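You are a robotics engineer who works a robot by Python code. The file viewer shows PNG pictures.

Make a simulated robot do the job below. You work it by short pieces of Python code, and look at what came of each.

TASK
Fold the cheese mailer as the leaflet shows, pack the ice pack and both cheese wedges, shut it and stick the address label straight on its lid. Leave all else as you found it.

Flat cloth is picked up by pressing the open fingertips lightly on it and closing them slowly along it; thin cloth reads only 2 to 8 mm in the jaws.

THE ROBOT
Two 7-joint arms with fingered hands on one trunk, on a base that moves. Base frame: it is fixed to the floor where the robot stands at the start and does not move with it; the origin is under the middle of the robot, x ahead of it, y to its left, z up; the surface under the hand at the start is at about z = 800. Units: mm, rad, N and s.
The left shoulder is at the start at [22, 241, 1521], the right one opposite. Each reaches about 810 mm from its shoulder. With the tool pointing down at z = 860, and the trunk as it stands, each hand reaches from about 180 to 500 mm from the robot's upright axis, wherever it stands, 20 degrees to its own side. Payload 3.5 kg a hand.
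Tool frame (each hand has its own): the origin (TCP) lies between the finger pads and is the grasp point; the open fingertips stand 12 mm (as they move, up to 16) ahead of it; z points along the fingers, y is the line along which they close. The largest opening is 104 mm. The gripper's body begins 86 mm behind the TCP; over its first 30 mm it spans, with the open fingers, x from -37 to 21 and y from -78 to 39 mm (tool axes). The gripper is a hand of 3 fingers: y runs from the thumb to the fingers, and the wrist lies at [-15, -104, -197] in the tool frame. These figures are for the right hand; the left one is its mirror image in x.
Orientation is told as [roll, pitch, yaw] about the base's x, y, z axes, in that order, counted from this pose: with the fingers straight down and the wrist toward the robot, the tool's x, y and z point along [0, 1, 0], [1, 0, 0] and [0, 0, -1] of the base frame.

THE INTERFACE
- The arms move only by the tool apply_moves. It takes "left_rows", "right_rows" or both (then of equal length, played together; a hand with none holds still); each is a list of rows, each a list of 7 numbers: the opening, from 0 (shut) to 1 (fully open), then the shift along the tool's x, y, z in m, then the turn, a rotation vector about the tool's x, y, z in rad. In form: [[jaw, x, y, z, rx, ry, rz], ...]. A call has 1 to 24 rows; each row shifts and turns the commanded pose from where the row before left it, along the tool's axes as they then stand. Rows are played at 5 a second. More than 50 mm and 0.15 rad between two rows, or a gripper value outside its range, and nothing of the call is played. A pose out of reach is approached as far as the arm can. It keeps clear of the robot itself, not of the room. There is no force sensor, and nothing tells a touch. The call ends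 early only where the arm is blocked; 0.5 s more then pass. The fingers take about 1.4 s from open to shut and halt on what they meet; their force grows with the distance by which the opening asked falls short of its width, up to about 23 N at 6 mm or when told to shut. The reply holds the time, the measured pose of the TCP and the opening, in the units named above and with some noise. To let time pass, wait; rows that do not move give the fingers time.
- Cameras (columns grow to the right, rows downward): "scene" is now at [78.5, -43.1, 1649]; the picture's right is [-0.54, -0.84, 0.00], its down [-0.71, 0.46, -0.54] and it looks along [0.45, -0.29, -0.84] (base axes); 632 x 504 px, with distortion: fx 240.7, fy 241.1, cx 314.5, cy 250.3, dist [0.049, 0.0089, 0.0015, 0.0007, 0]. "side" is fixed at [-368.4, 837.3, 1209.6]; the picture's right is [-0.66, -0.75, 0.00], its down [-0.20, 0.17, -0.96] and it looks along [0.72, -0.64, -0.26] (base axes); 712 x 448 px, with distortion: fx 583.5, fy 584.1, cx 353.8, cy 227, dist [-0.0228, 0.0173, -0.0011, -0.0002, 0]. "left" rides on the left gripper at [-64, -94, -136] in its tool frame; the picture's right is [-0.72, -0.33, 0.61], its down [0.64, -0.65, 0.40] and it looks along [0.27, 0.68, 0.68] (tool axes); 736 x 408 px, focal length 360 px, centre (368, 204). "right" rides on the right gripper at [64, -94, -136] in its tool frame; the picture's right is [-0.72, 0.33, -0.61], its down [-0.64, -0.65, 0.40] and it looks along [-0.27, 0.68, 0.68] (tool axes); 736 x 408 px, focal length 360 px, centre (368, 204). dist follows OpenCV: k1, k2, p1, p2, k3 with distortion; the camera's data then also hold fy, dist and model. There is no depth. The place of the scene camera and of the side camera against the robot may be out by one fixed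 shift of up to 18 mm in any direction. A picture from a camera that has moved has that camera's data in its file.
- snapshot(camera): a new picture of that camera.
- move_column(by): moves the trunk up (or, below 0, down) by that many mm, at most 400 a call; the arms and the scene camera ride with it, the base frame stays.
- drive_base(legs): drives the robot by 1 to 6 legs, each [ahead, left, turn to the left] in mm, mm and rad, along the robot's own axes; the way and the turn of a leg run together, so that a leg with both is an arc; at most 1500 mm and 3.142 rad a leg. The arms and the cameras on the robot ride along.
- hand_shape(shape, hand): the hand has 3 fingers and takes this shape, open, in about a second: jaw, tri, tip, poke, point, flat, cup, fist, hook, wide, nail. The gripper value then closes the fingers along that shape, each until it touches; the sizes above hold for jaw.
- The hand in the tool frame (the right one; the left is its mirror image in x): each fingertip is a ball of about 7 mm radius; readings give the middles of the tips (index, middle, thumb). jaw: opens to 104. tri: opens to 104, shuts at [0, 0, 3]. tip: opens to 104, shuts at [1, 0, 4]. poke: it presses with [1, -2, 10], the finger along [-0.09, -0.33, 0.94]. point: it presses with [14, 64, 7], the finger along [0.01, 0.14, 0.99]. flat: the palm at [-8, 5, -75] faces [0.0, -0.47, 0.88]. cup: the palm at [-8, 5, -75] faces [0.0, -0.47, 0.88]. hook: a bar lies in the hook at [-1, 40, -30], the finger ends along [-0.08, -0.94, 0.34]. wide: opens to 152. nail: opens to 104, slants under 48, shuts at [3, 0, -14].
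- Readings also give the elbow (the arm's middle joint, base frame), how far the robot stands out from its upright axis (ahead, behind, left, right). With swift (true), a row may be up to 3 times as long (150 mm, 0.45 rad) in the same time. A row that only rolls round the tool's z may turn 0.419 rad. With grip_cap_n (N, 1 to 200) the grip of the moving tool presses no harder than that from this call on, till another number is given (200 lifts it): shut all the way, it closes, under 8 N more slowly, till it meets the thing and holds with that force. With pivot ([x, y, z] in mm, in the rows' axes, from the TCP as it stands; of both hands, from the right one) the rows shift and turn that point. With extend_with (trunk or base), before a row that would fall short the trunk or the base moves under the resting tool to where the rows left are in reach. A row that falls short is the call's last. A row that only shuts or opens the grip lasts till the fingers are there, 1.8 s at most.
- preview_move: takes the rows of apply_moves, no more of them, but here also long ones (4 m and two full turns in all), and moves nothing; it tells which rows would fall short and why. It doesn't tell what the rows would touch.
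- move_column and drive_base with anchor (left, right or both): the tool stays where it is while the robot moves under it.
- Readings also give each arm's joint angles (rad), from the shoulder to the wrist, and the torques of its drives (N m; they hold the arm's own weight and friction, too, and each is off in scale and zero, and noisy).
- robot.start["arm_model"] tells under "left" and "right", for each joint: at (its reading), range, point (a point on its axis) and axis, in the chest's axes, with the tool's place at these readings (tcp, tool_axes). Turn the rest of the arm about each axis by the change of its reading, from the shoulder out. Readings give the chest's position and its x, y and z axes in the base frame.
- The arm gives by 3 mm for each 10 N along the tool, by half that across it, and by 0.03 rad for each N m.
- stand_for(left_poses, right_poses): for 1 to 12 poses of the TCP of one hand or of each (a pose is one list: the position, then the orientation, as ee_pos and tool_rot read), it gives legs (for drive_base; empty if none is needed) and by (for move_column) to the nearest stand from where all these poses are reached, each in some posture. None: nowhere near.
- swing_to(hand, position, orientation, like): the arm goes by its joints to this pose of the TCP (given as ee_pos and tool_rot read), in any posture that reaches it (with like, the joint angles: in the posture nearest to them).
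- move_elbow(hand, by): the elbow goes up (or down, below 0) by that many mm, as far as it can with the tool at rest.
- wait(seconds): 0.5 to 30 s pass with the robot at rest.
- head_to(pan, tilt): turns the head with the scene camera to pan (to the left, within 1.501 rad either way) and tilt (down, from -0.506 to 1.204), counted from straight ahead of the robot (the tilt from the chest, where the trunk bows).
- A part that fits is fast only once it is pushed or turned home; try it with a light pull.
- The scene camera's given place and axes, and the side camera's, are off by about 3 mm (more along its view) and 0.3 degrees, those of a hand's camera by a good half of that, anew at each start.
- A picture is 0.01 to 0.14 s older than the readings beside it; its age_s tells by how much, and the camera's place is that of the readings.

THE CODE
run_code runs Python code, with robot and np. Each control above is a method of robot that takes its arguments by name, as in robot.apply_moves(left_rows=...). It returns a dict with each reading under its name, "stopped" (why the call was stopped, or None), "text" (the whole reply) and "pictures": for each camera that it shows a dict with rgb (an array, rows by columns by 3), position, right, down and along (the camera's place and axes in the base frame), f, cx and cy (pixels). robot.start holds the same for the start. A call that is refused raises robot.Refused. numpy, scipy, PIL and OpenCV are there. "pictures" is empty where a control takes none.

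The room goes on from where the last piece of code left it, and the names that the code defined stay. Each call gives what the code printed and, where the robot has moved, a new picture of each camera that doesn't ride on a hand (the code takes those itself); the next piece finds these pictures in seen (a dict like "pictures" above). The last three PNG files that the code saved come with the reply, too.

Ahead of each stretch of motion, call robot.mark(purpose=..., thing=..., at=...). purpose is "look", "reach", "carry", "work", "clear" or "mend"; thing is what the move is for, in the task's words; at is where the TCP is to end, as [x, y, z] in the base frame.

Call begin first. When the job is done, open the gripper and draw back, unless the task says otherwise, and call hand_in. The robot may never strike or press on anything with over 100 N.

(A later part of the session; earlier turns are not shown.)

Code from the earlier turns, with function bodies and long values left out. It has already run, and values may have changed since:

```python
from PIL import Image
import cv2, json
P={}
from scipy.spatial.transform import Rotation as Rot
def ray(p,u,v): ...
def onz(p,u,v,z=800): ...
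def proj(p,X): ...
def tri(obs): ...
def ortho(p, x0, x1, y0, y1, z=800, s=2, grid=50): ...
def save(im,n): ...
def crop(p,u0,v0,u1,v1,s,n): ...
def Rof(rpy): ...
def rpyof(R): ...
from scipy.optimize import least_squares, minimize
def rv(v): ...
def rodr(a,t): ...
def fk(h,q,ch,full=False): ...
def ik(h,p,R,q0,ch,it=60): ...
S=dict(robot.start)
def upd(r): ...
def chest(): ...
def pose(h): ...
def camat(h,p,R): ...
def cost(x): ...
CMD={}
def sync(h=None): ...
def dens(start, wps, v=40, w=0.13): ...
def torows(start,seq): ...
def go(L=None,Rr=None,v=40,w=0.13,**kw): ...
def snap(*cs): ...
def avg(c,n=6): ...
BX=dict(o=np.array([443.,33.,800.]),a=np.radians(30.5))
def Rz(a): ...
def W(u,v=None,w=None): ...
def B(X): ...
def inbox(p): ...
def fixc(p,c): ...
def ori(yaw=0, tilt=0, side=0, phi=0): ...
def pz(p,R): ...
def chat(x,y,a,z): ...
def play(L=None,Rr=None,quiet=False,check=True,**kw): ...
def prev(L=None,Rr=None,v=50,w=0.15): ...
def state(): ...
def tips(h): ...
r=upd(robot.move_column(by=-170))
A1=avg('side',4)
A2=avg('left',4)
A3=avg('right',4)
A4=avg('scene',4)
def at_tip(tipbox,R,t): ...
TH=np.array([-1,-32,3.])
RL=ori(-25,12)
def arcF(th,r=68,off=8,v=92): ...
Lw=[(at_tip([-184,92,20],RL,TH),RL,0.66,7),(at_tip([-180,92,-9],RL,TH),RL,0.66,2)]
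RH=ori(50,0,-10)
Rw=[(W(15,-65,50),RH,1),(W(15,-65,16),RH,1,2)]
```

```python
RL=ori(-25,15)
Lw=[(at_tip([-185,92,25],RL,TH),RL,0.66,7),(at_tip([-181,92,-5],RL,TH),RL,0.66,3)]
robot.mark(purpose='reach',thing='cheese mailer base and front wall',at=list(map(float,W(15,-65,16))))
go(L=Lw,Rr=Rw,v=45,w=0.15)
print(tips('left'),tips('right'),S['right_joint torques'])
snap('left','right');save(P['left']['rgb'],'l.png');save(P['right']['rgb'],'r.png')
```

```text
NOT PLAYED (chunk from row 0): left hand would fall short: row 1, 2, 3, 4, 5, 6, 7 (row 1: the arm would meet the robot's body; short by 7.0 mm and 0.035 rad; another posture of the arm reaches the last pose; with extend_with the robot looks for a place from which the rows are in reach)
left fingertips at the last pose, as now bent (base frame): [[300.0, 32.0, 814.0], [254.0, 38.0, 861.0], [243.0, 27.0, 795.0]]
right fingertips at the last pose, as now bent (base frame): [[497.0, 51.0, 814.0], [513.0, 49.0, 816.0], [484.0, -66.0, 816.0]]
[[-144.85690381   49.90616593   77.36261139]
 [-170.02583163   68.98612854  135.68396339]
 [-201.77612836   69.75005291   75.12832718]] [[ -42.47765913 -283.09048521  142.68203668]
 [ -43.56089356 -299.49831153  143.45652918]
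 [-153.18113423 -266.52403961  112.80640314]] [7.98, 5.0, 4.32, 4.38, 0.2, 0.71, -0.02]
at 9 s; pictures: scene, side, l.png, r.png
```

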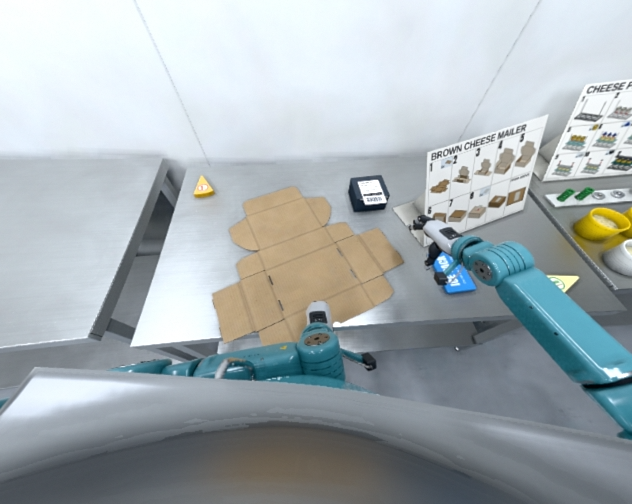

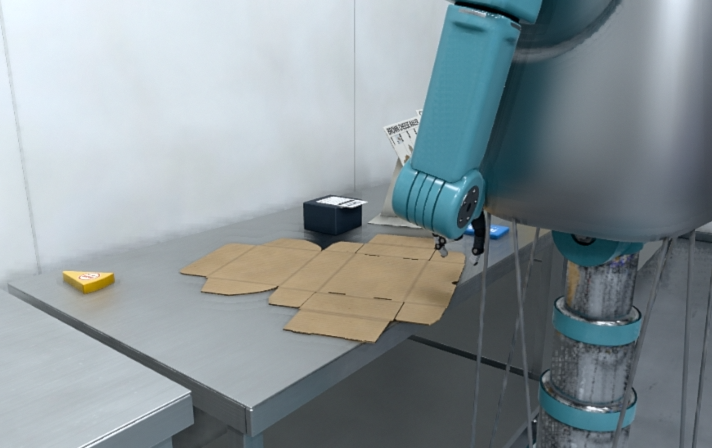

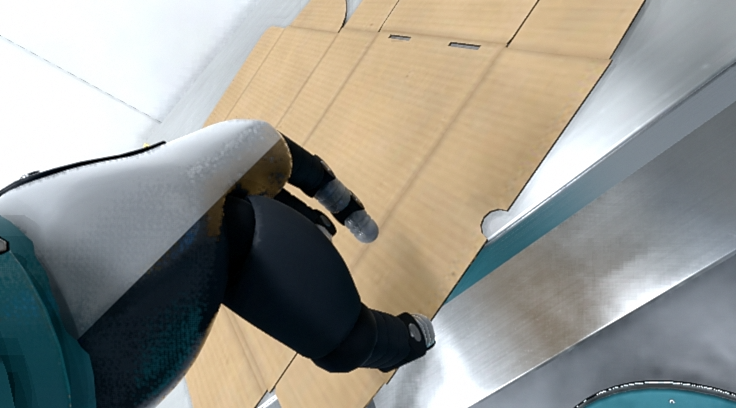

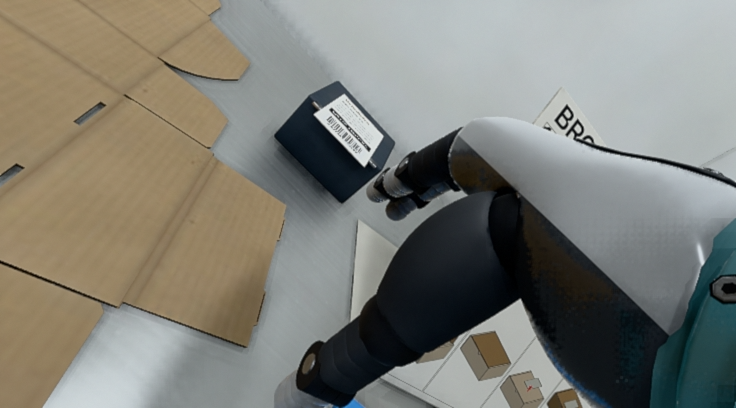

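```python
RL=ori(-25,13);RL0=ori(-24,2)
Lw=[(at_tip([-186,90,25],RL0,TH),RL0,0.66,6),(at_tip([-181,92,-4],RL,TH),RL,0.66,4)]
ok=go(L=Lw,Rr=Rw,v=45,w=0.15)
print(tips('left'),tips('right'),S['right_joint torques'])
snap('left','right');save(P['left']['rgb'],'l.png');save(P['right']['rgb'],'r.png')
```

```text
left box [-154.    80.7    6.5] gap 69.7 err [-1.1  0.7  0.4] [0.001 0.006 0.005] q [0.188, 0.271, -1.454, 1.63, -0.7, -1.421, 1.688]
right box [ 16.3 -64.2  17.9] gap 103.6 err [1.3 0.8 1.9] [ 0.005  0.002 -0.002] q [0.761, 0.105, -1.098, 0.806, 1.257, -0.686, -1.14]
[[-117.2347798    63.96747236   14.0462175 ]
 [-162.94203027   95.68283      51.67271541]
 [-190.33844792   99.47965641   -3.38589344]] [[  49.33260999  -17.54183135   13.79485569]
 [  63.10079766  -26.15125711   16.49759438]
 [ -21.27664455 -109.36010778   16.24379137]] [11.23, -1.63, 3.27, 4.18, 0.41, 0.29, 0.05]
at 11 s; pictures: scene, side, l.png, r.png
```

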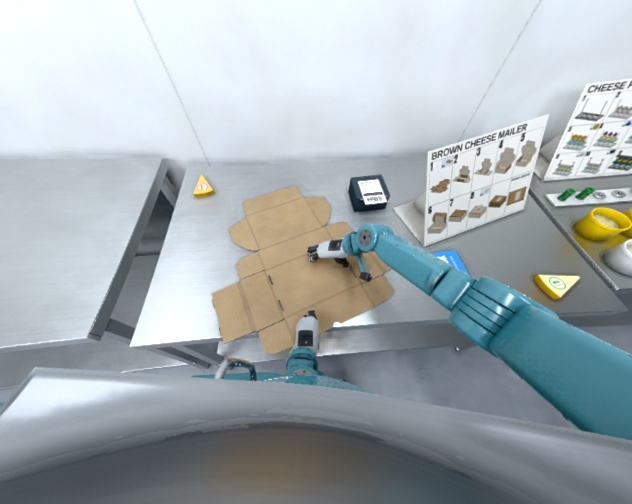

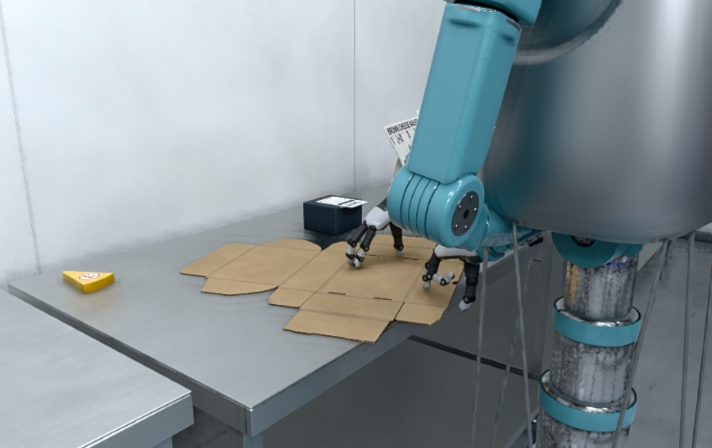

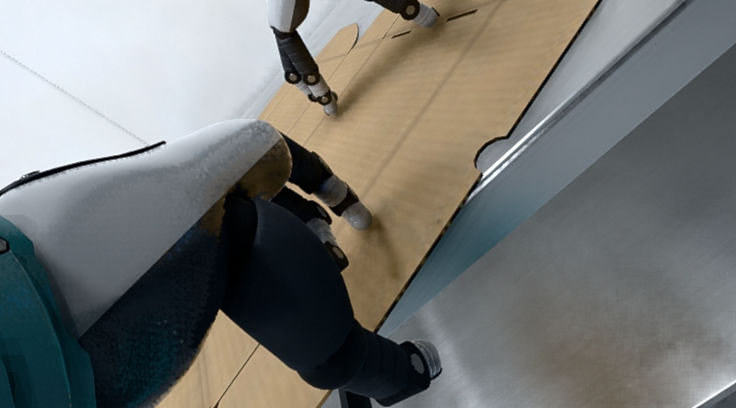

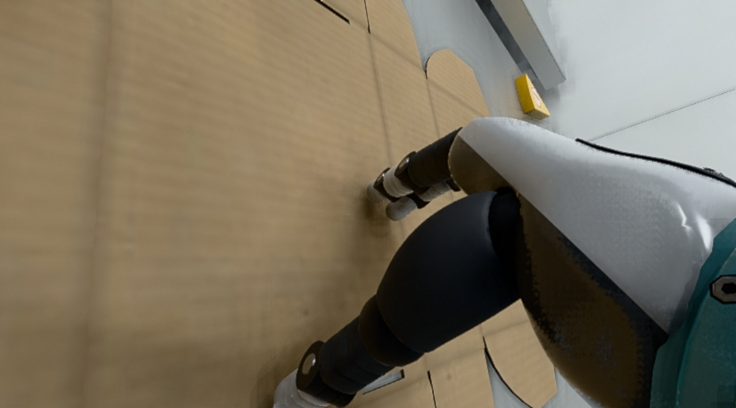

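```python
print(S['left_fingertips'],S['right_fingertips'])
robot.mark(purpose='work',thing='hold the mailer base down',at=list(map(float,W(15,-65,7))))
go(Rr=[(W(15,-65,7),RH,1,3)])
print(tips('right'),S['right_joint torques'],S['right_fingertips'])
```

```text
[[0.2, 41.1, 1.5], [10.0, -4.1, -47.2], [1.9, -42.0, 0.7]] [[5.5, 56.9, 3.5], [-10.8, 59.2, 3.6], [-0.1, -58.8, 1.4]]
left box [-154.3   80.5    6.8] gap 69.7 err [-1.4  0.5  0.7] [0.001 0.006 0.005] q [0.188, 0.271, -1.454, 1.63, -0.698, -1.419, 1.688]
right box [ 14.6 -64.4  12.2] gap 103.2 err [-0.4  0.6  5.2] [ 0.012  0.001 -0.002] q [0.757, 0.084, -1.082, 0.756, 1.286, -0.674, -1.199]
[[  47.58403959  -17.74583509    8.49340167]
 [  61.34000171  -26.3697725    11.21207962]
 [ -23.32531363 -110.49180593    9.17054306]] [9.01, -1.34, 2.19, 2.13, 0.11, 0.14, -0.04] [[5.5, 56.9, 3.5], [-10.8, 59.2, 3.6], [-0.3, -59.7, 2.4]]
at 12 s; pictures: scene, side
```

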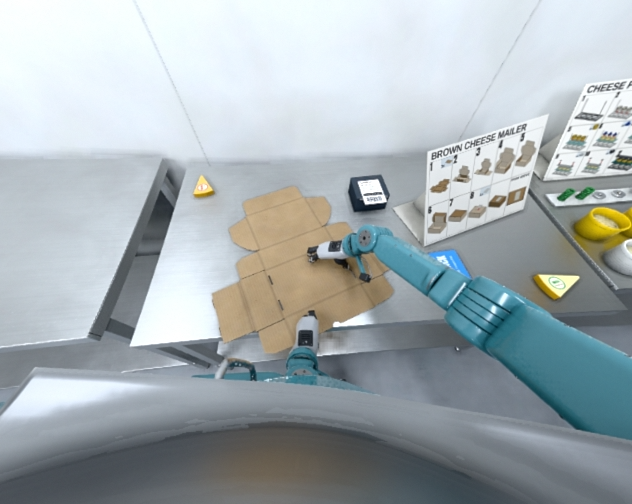

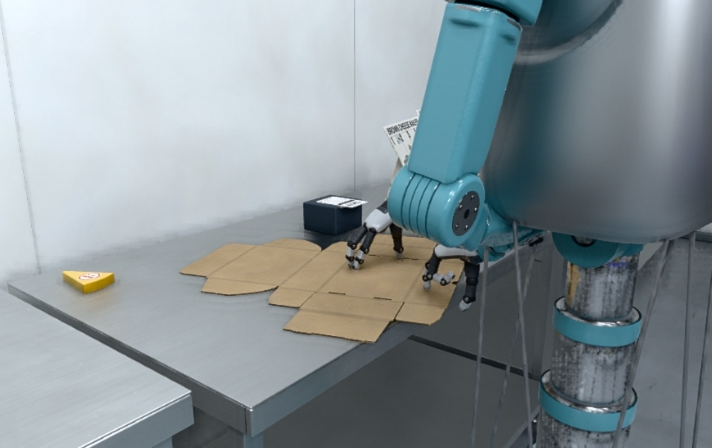

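```python
TH=np.array([1.9,-42,0.7])
Lw=[(at_tip([-169,94,-6],RL,TH),RL,0.66,2),(at_tip(arcF(8,81),RL,TH),RL,0.66,2),(at_tip(arcF(20,77),RL,TH),RL,0.66,2),(at_tip(arcF(35,73),RL,TH),RL,0.66,1)]
robot.mark(purpose='work',thing='fold up the front wall',at=list(map(float,at_tip(arcF(115),RL,TH))))
ok=go(L=Lw)
snap('left','right');save(P['left']['rgb'],'l.png')
```

```text
left box [-114.9   75.2   46.3] gap 69.2 err [-2.7  2.2 -0.1] [0.    0.007 0.003] q [0.26, 0.339, -1.396, 1.785, -0.595, -1.457, 1.573]
right box [ 19.3 -64.2  12.2] gap 99.0 err [4.3 0.8 5.2] [ 0.009 -0.004 -0.007] q [0.764, 0.077, -1.086, 0.75, 1.278, -0.67, -1.187]
at 14 s; pictures: scene, side, l.png
```

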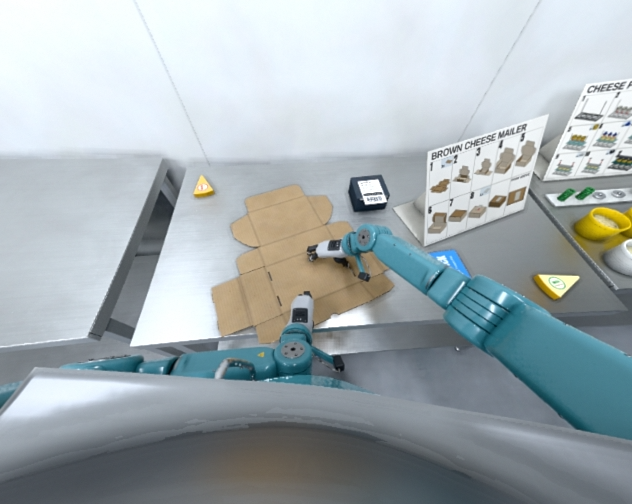

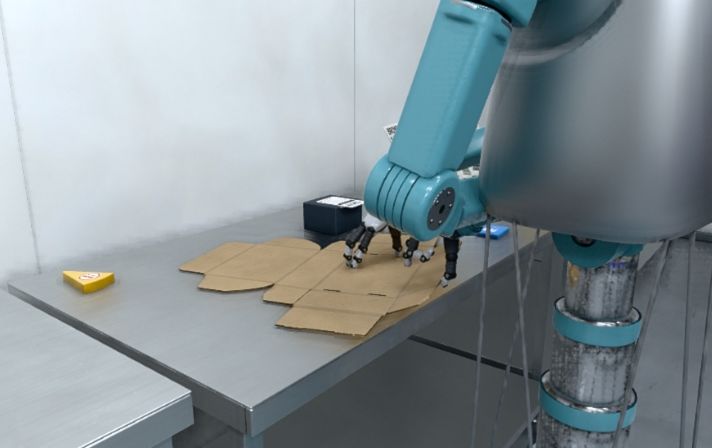

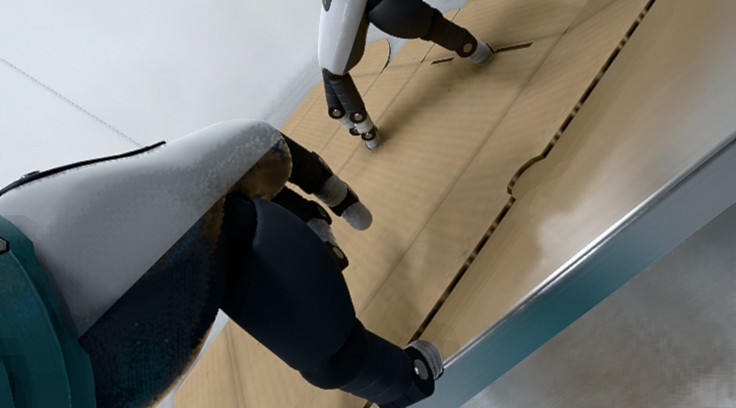

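```python
def mir(pl): return [(u,-v) for u,v in pl]
earF=[(-86,124.5),(-163,124.5),(-159,180),(-146,204),(-86,204)];earB=[(-u,v) for u,v in earF]
dust=[(167,116),(171,135),(184,153),(205,172),(235,188),(297,189),(323,116)]
so=[(-85.5,126.5),(85.5,126.5),(85.5,207.5),(-85.5,207.5)];sr=[(-82,207.5),(82,207.5),(82,213.5),(-82,213.5)]
si=[(-82,213.5),(82,213.5),(79,293.5),(62,293.5),(60,297),(30,297),(28,293.5),(-28,293.5),(-30,297),(-60,297),(-62,293.5),(-79,293.5)]
PAN={'base':(None,None,None,[(-84,-126.5),(84,-126.5),(84,126.5),(-84,126.5)]),
'F':('base',(-84,0),(0,1),[(-84,-124.5),(-166,-124.5),(-166,-11),(-156,-6),(-156,6),(-166,11),(-166,124.5),(-84,124.5)]),
'B':('base',(84,0),(0,-1),[(84,-124.5),(164.5,-124.5),(164.5,124.5),(84,124.5)]),
'lid':('B',(164.5,0),(0,-1),[(164.5,-116),(328,-116),(328,116),(164.5,116)]),
'T':('lid',(328,0),(0,-1),[(328,-114),(392,-112),(406,-98),(406,98),(392,112),(328,114)]),
'FL':('F',(0,124.5),(1,0),earF),'FR':('F',(0,-124.5),(-1,0),mir(earF)),
'BL':('B',(0,124.5),(1,0),earB),'BR':('B',(0,-124.5),(-1,0),mir(earB)),
'DL':('lid',(0,116),(1,0),dust),'DR':('lid',(0,-116),(-1,0),mir(dust)),
'L':('base',(0,126.5),(1,0),so),'L1':('L',(0,207.5),(1,0),sr),'L2':('L1',(0,213.5),(1,0),si),
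'R':('base',(0,-126.5),(-1,0),mir(so)),'R1':('R',(0,-207.5),(-1,0),mir(sr)),'R2':('R1',(0,-213.5),(-1,0),mir(si))}
M={k:0. for k in list(PAN)[1:]+['du','dv','dw','ru','rv','rw']}
def frames(M):
    T={'base':(rv(np.radians([M['ru'],M['rv'],M['rw']])),np.array([M['du'],M['dv'],M['dw']+1.]))}
    for k,(par,pt,ax,_) in PAN.items():
        if par is None: continue
        Rk=rodr(np.array([*ax,0.]),np.radians(M[k]));c=np.array([*pt,0.]);Rp,tp=T[par]
        T[k]=(Rp@Rk,Rp@(c-Rk@c)+tp)
    return T
def mp(k,u,v,w=0,M_=None,T=None):
    R,t=(T or frames(M_ or M))[k];return R@np.array([u,v,w],float)+t
SLOT=[[(a*28,b*118.5),(a*62,b*118.5),(a*62,b*123.5),(a*28,b*123.5)] for a in(1,-1) for b in (1,-1)]
def over(p,c,box=None,s=2,name='o.png',M_=None,draw=True):
    q=fixc(p,c);H,Wd=p['rgb'].shape[:2];u0,v0,u1,v1=box or (0,0,Wd,H)
    crop(p,u0,v0,u1,v1,s,name);a=np.array(Image.open(name));T=frames(M_ or M)
    pl=[(k,v[3]) for k,v in PAN.items()]+[('base',x) for x in SLOT]
    for k,poly in pl if draw else []:
        X=np.array([W(mp(k,u,v,1,T=T)) for u,v in poly+poly[:1]])
        X=np.concatenate([np.linspace(X[i],X[i+1],8) for i in range(len(X)-1)])
        ok=(X-q['position'])@q['along']>15
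        uv=(proj(q,X)-[u0,v0]+.5)*s
        for i in range(len(X)-1):
            if ok[i] and ok[i+1] and np.abs(uv[i:i+2]).max()<1e4: cv2.line(a,tuple(np.int32(uv[i]*8)),tuple(np.int32(uv[i+1]*8)),(255,0,60),1,cv2.LINE_AA,3)
    save(a,name)
def fit(obs,free,apply=True):
    # obs: (pic,cam,panel,u,v,px,py)
    def res(x):
        m=dict(M);m.update(zip(free,x));T=frames(m)
        r=[proj(fixc(p,c),W(mp(k,u,v,1,T=T)))[0]-[a,b] for p,c,k,u,v,a,b in obs]
        return np.r_[np.ravel(r),0.01*(x-x0)]
    x0=np.array([M[k] for k in free],float);o=least_squares(res,x0,loss='soft_l1')
    if apply:M.update(zip(free,o.x))
    print({k:round(float(v),1) for k,v in zip(free,o.x)},np.round(o.fun[:2*len(obs)],1).reshape(-1,2).tolist())
over(A4,'scene',(190,170,420,360),5,'a.png');over(A1,'side',(170,210,480,350),4.5,'b.png');over(A3,'right',(0,0,400,408),3,'c.png')
```

```text
at 14 s; pictures: a.png, b.png, c.png
```

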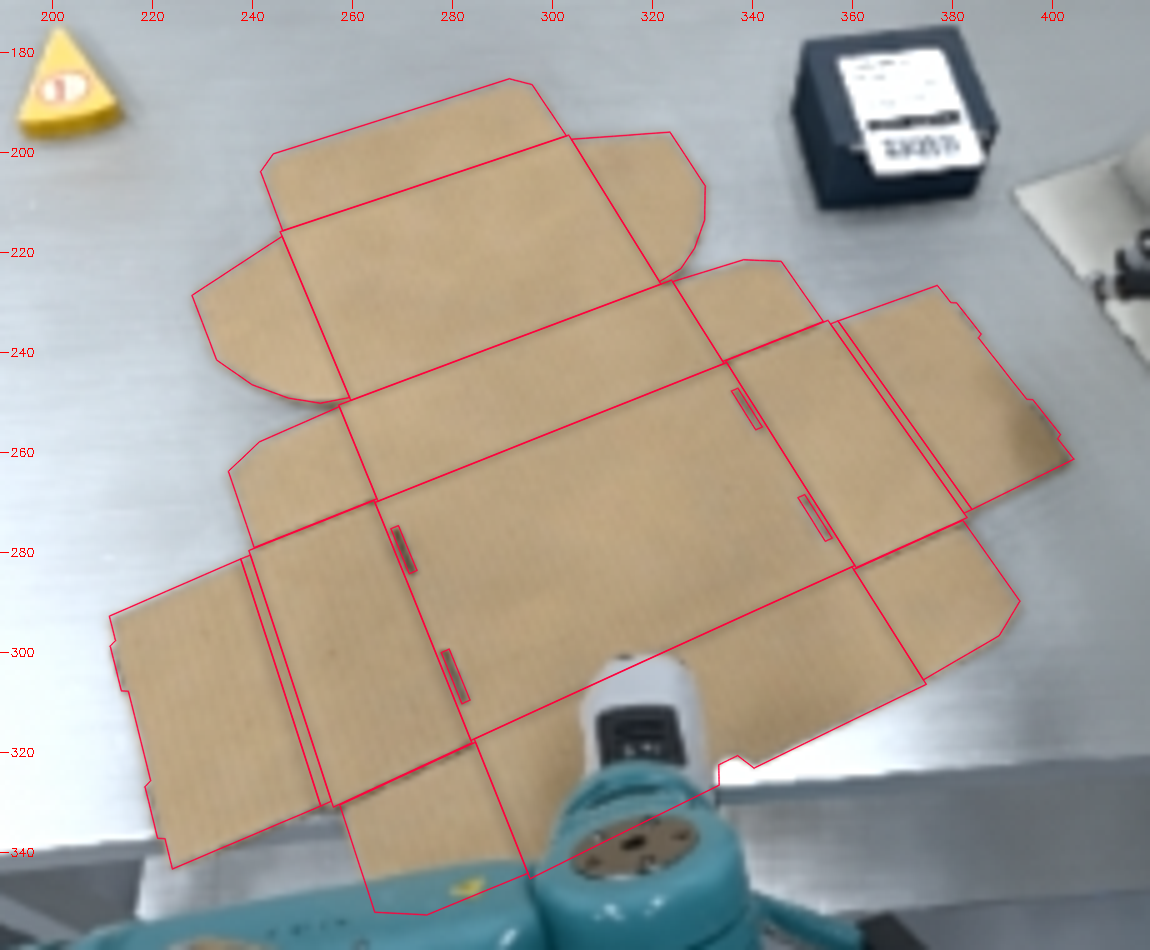

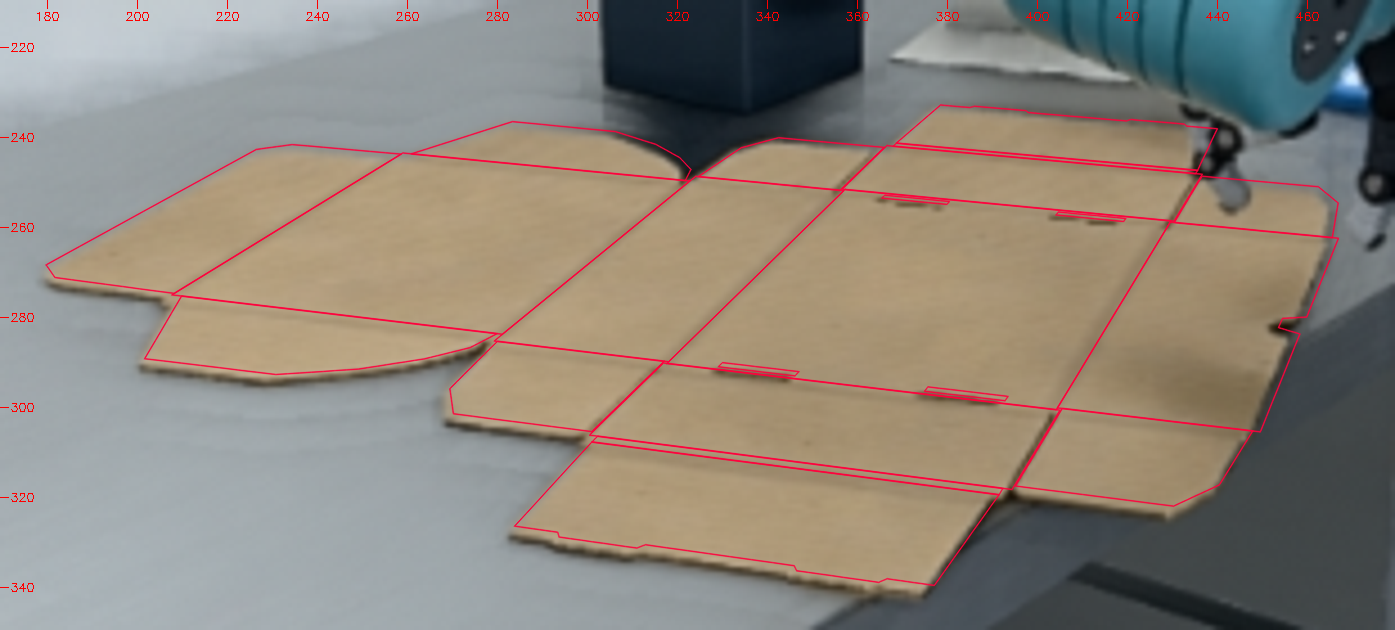

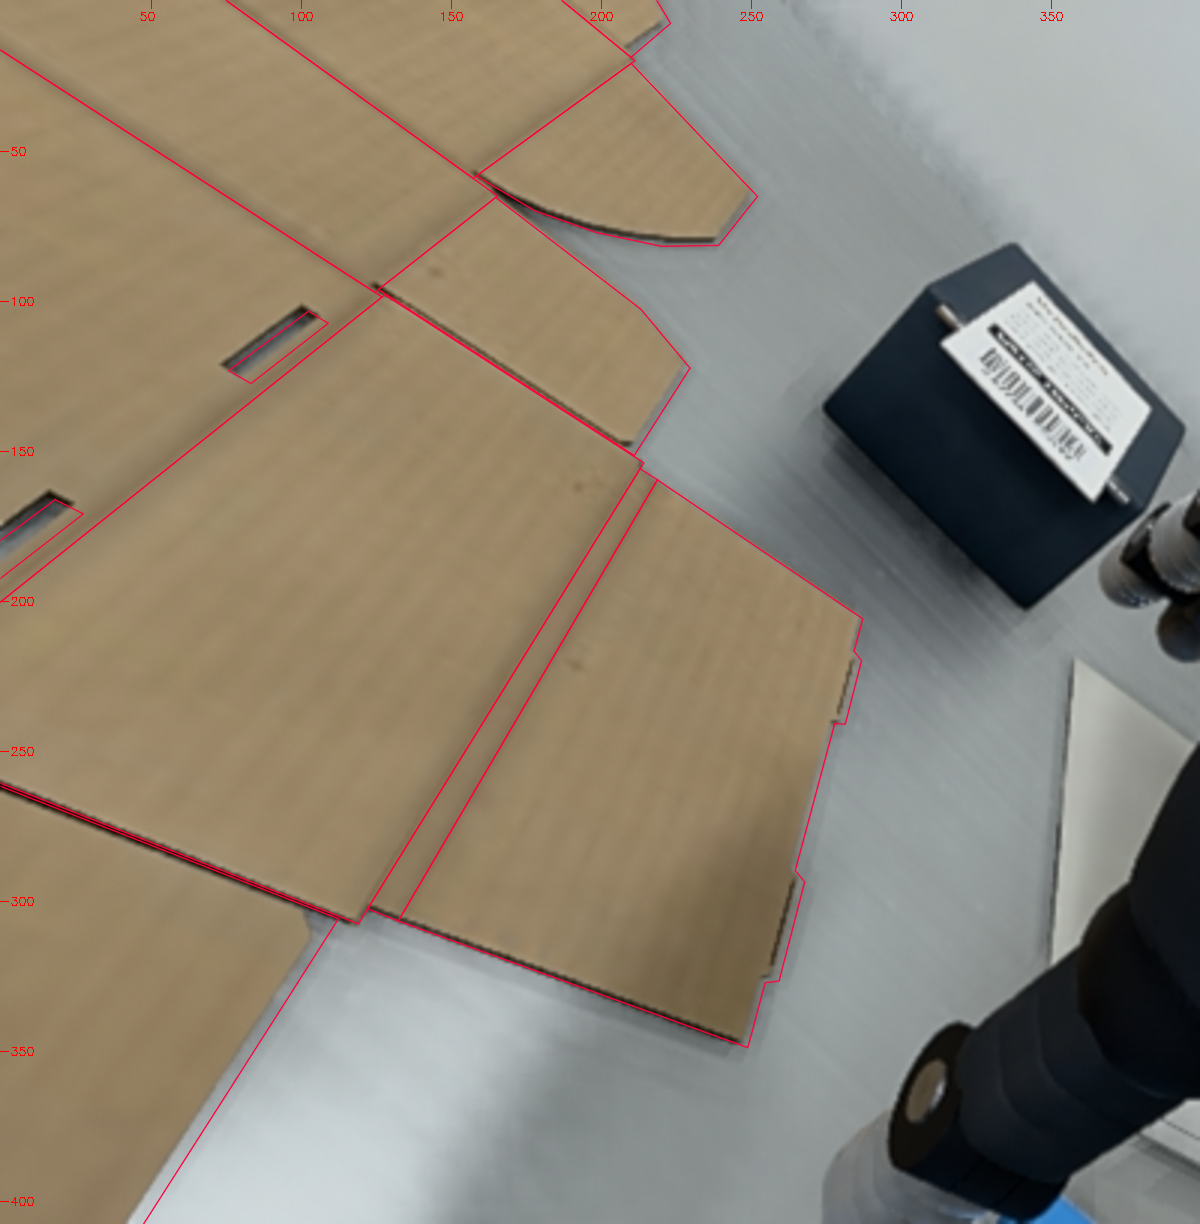

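```python
SH={'scene':np.array([0,-10.,5]),'side':np.array([-2,-12.,3.5])}
snap('scene','side','left','right')
M['F']=25
over(P['scene'],'scene',(190,170,420,360),5,'a.png');over(P['side'],'side',(170,210,480,350),4.5,'b.png');over(P['left'],'left',(250,0,736,408),2.5,'c.png')
print(S['right_fingertips'],S['right_joint torques'],S['left_joint torques'],S['left_fingertips'],tips('left'),tips('right'))
```

```text
[[6.4, 58.6, 3.2], [-11.6, 60.6, 3.8], [-1.5, -59.7, 0.4]] [6.11, -1.17, 0.44, 0.61, 0.1, -1.08, -0.01] [9.61, -2.09, 4.71, 3.69, -2.48, 0.36, 0.25] [[0.2, 41.1, 1.5], [10.0, -4.1, -47.2], [1.8, -42.7, 0.1]] [[ -78.11994934   58.41064123   53.80558725]
 [-123.70712317   90.24486126   91.4773541 ]
 [-151.94860904   94.32732985   36.88576201]] [[  52.9823621   -15.85251316    8.5093054 ]
 [  67.83590307  -25.90136461   11.10794066]
 [ -18.16561594 -110.69089923   11.47338175]]
at 14 s; pictures: a.png, b.png, c.png
```

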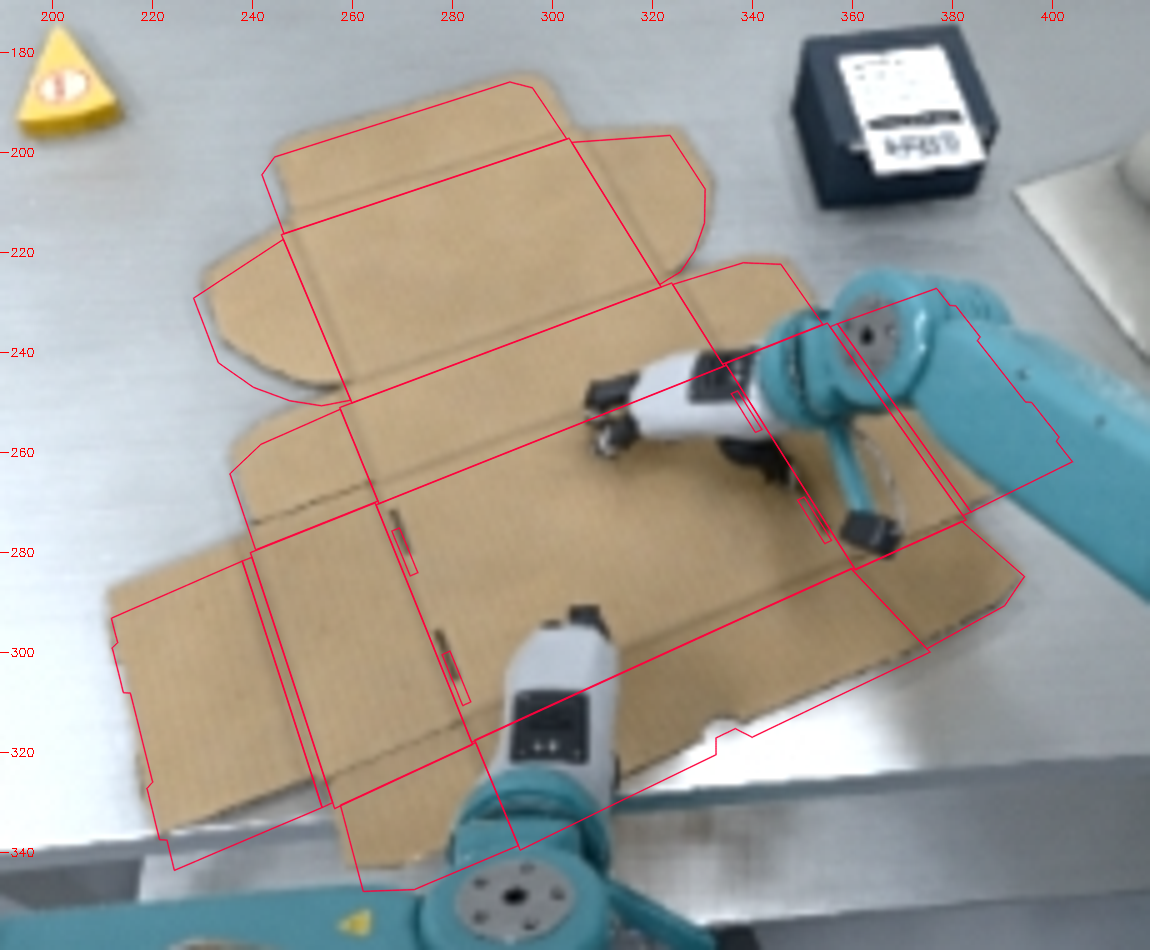

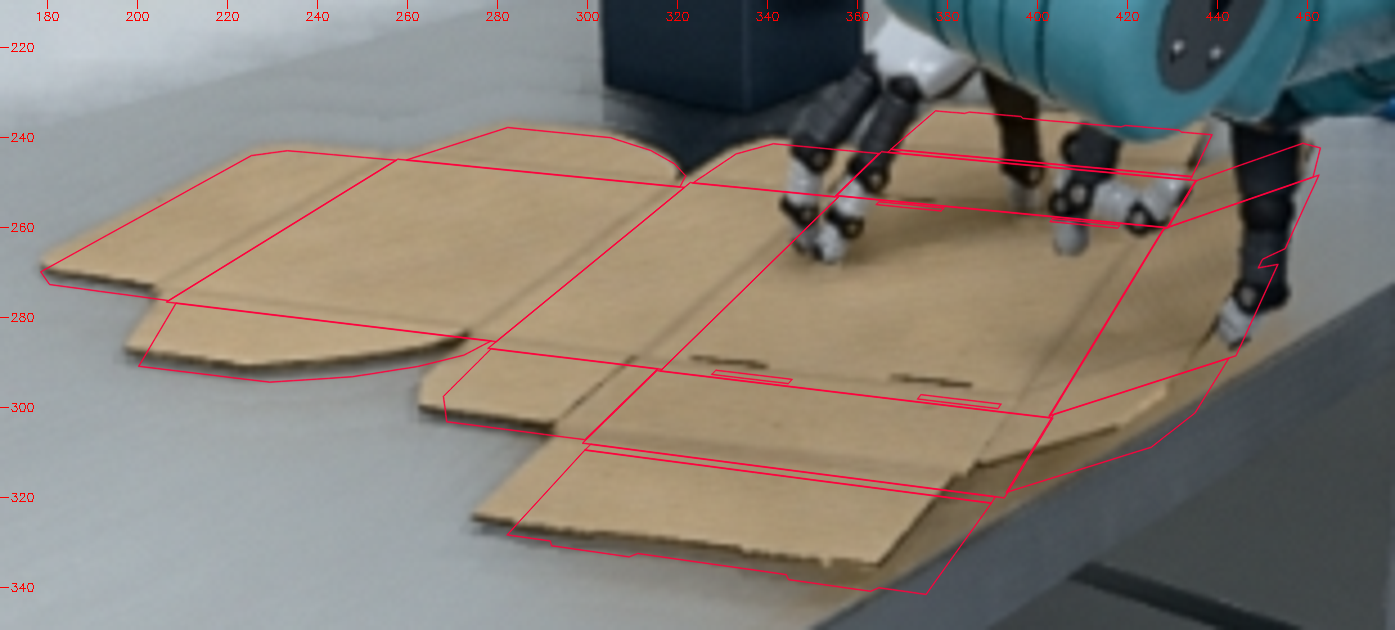

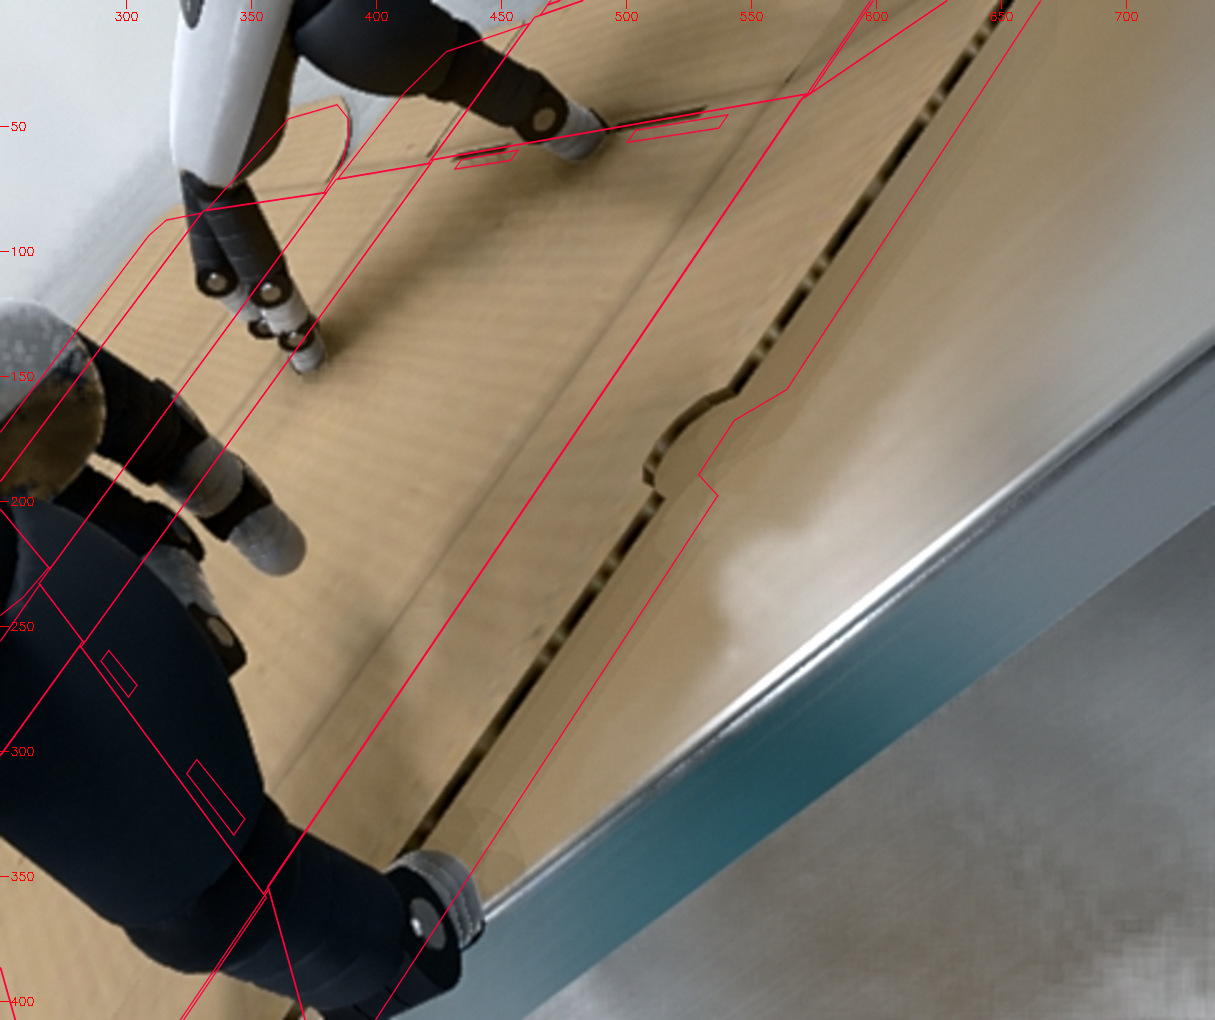

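```python
def jac(h,q=None):
    q=S[h+'_joint angles'] if q is None else q
    pp,Rt,pts,ax=fk(h,q,chest(),True)
    return np.array([np.r_[np.cross(ax[i],pp-pts[i])/1000,ax[i]] for i in range(7)]).T
def force(h,t0,t1=None):
    t1=S[h+'_joint torques'] if t1 is None else t1
    J=jac(h);d=-(np.array(t1)-np.array(t0))
    F=np.linalg.lstsq(J[:3].T,d,rcond=None)[0]
    return np.round(F@Rz(BX['a']),1),np.round(J[:3].T@F-d,2)
t0=[11.23,-1.63,3.27,4.18,0.41,0.29,0.05]
print(force('right',t0,[9.01,-1.34,2.19,2.13,0.11,0.14,-0.04]),force('right',t0))
print(force('left',[4.45,-2.92,1.78,3.23,-0.7,0.27,0.15]))
crop(P['left'],370,300,470,408,9,'c.png')
```

```text
(array([-3.7, -0.3,  8.9]), array([ 0.24, -0.24, -0.07, -0.47,  0.12, -0.31,  0.  ])) (array([-0.8, -1.5, 12.3]), array([ 0.61, -0.48, -0.48, -0.91,  0.15, -0.65, -0.06]))
(array([-7.4,  2.6, -3.5]), array([ 0.29,  0.31, -0.44,  0.14,  0.04,  0.31,  0.01]))
at 14 s; pictures: c.png
```

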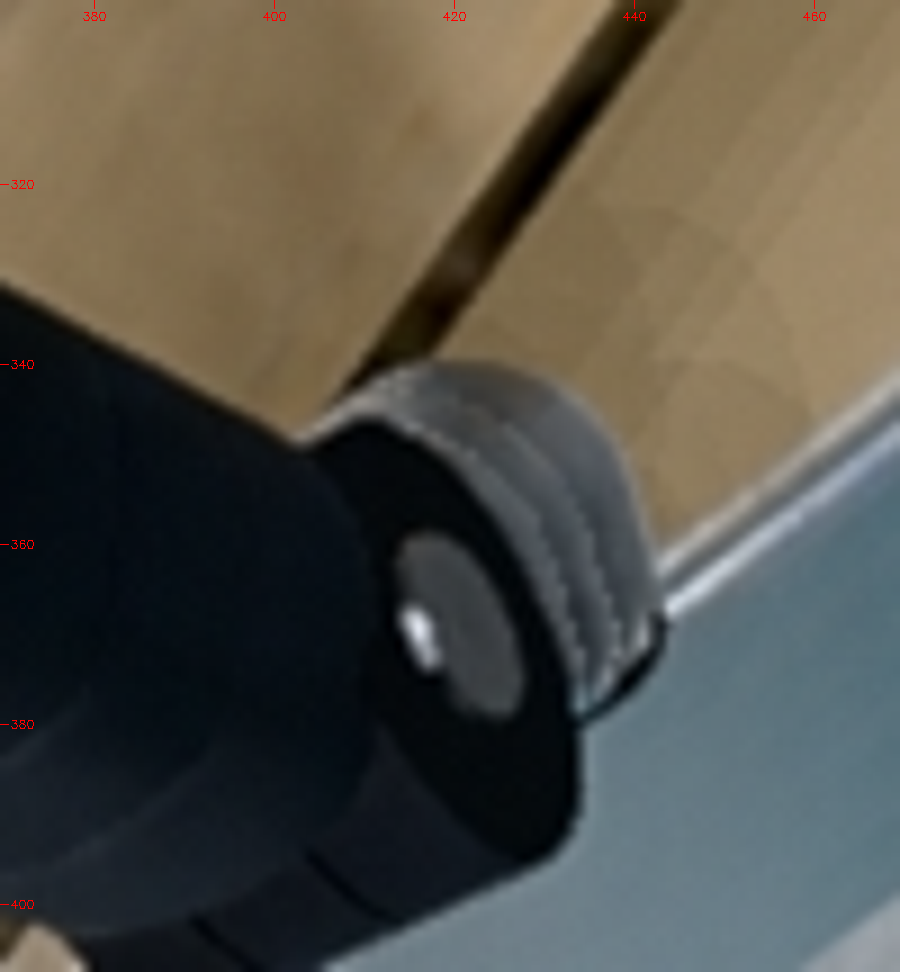

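```python
def arcF(th,r=68,off=8,v=92,c=(-75,2)):
    t=np.radians(th);return np.array([c[0]-r*np.cos(t)-off*np.sin(t),v,c[1]+r*np.sin(t)-off*np.cos(t)])
Lw=[(at_tip(arcF(t,r),RL,TH),RL,0.66,1) for t,r in[(37,83),(46,81),(56,77),(68,73),(80,71),(92,71),(104,71),(114,71)]]
ok=go(L=Lw)
snap('scene','side','left','right')
M.update(F=110,du=8,rw=-1.5)
over(P['scene'],'scene',(190,170,420,360),5,'a.png');over(P['side'],'side',(170,210,480,350),4.5,'b.png');save(P['left']['rgb'],'c.png')
print(tips('left'),tips('right'),force('right',t0))
```

```text
left box [-19.2  74.   80.1] gap 69.2 err [-1.9  0.9 -0.1] [-0.     0.01   0.005] q [0.396, 0.456, -1.255, 1.843, -0.38, -1.361, 1.452]
right box [ 19.3 -64.8  12.5] gap 96.6 err [4.3 0.2 5.5] [ 0.015 -0.004 -0.006] q [0.759, 0.077, -1.08, 0.747, 1.286, -0.668, -1.203]
[[ 17.68296572  57.22661229  87.4842436 ]
 [-27.86489632  88.92224447 125.32006212]
 [-52.19815519  94.11865208  71.01407846]] [[  52.12160444  -17.65681858    9.12080302]
 [  66.68356178  -27.31651578   11.5269719 ]
 [ -20.34525851 -108.8702394    10.49034156]] (array([-0.2, -0.8,  7.5]), array([ 0.3 , -0.32, -0.05, -0.61,  0.1 , -0.46, -0.15]))
at 16 s; pictures: scene, side, a.png, b.png, c.png
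```

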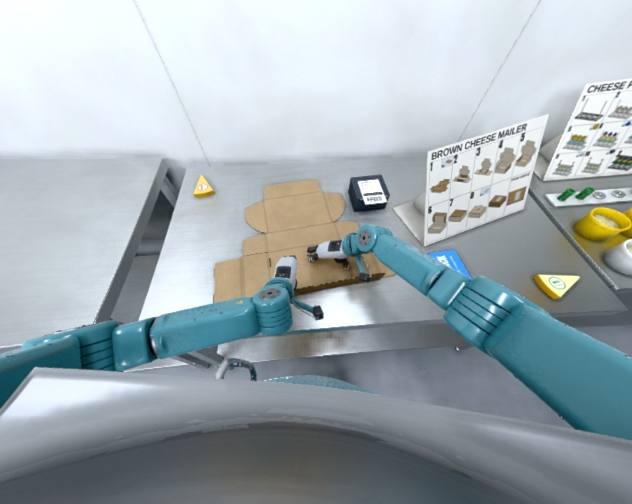

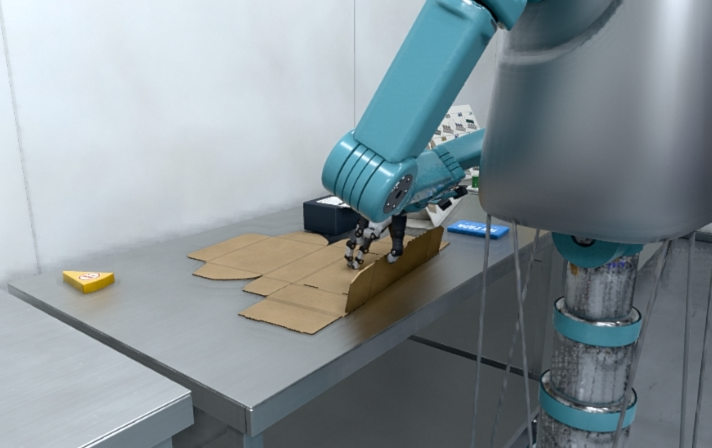

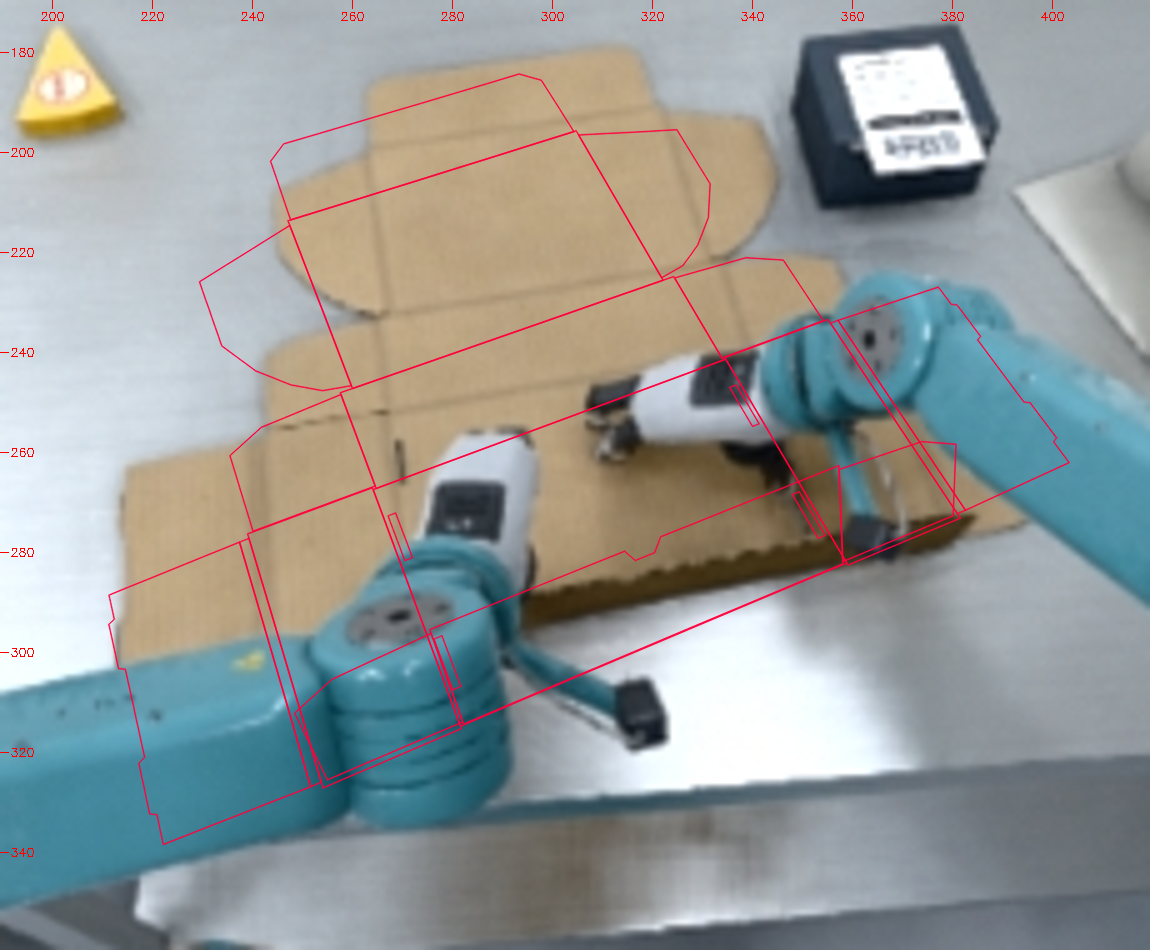

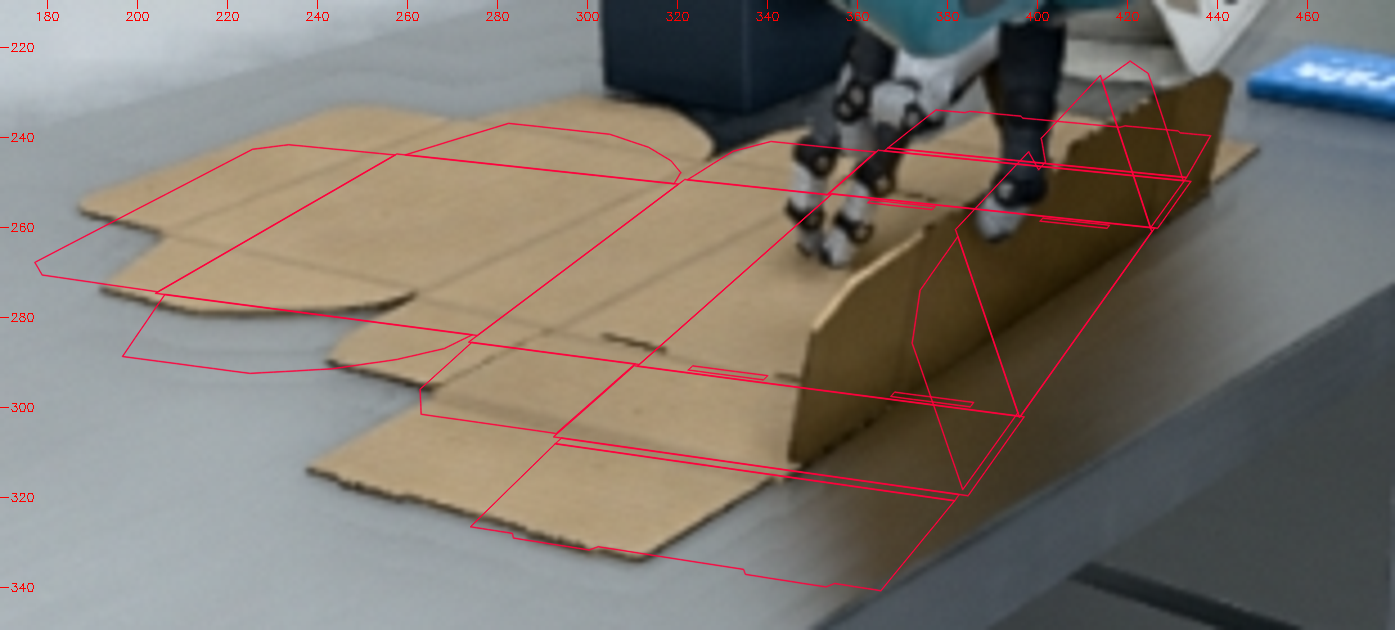

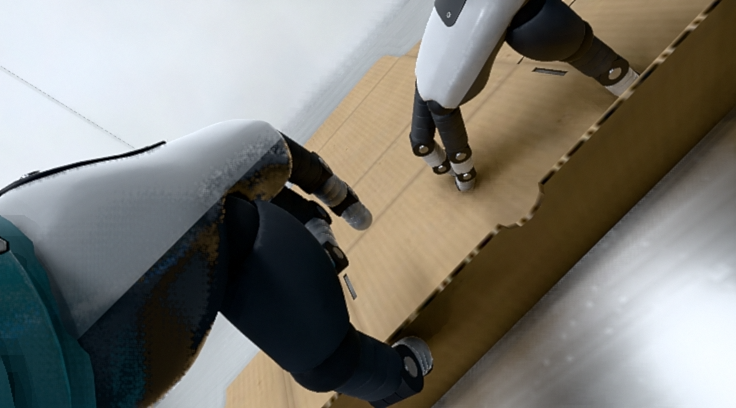

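```python
def ob(c,box,s,lst,p=None): return [(p or P[c],c,k,u,v,a/s+box[0]-.5,b/s+box[1]-.5) for k,u,v,a,b in lst]
obs=ob('scene',(190,170),5,[('lid',328,116,370,152),('lid',328,-116,660,106),('lid',164.5,116,382,315),('base',84,126,388,411),('L2',79,293.5,126,467),('DR',297,-189,755,118)])+\
ob('side',(170,210),4.5,[('L2',79,293.5,306,469),('L2',-79,293.5,643,558),('FL',-146,204,812,331),('FL',-86,204,790,460),('FR',-146,-204,1229,85)])
fit(obs,['du','dv','rw','F'])
def rebase():
    BX['o']=W(M['du'],M['dv'],0);BX['a']+=np.radians(M['rw']);M.update(du=0,dv=0,rw=0);print(BX['o'],np.degrees(BX['a']))
rebase()
print(tips('left'),tips('right'))
over(P['scene'],'scene',(190,170,420,360),5,'a.png');over(P['side'],'side',(170,210,480,350),4.5,'b.png');over(P['left'],'left',None,2,'c.png')
print(B([730,-88,800]),B([757,-200,800]))
```

```text
{'du': 35.6, 'dv': -7.6, 'rw': -13.0, 'F': 78.1} [[-0.8, -0.1], [-0.5, 0.1], [1.6, 0.3], [0.0, 0.5], [0.5, -0.0], [0.2, 0.3], [-0.0, -0.7], [0.2, -0.1], [0.2, 0.1], [-1.0, 2.0], [-0.1, -0.5]]
[480.74276834  51.95233234 800.        ] 17.92368236293984
[[ -31.99811571   59.12604342   87.4842436 ]
 [ -83.50002039   79.78456834  125.32006212]
 [-108.37872435   79.38428332   71.01407846]] [[  18.3760088    -6.11194884    9.12080302]
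 [  34.7351654   -12.25510331   11.5269719 ]
 [ -31.75844709 -111.26835947   10.49034156]]
[ 194.08978161 -209.86895802    0.        ] [ 185.31140728 -324.74254134    0.        ]
at 16 s; pictures: a.png, b.png, c.png
```

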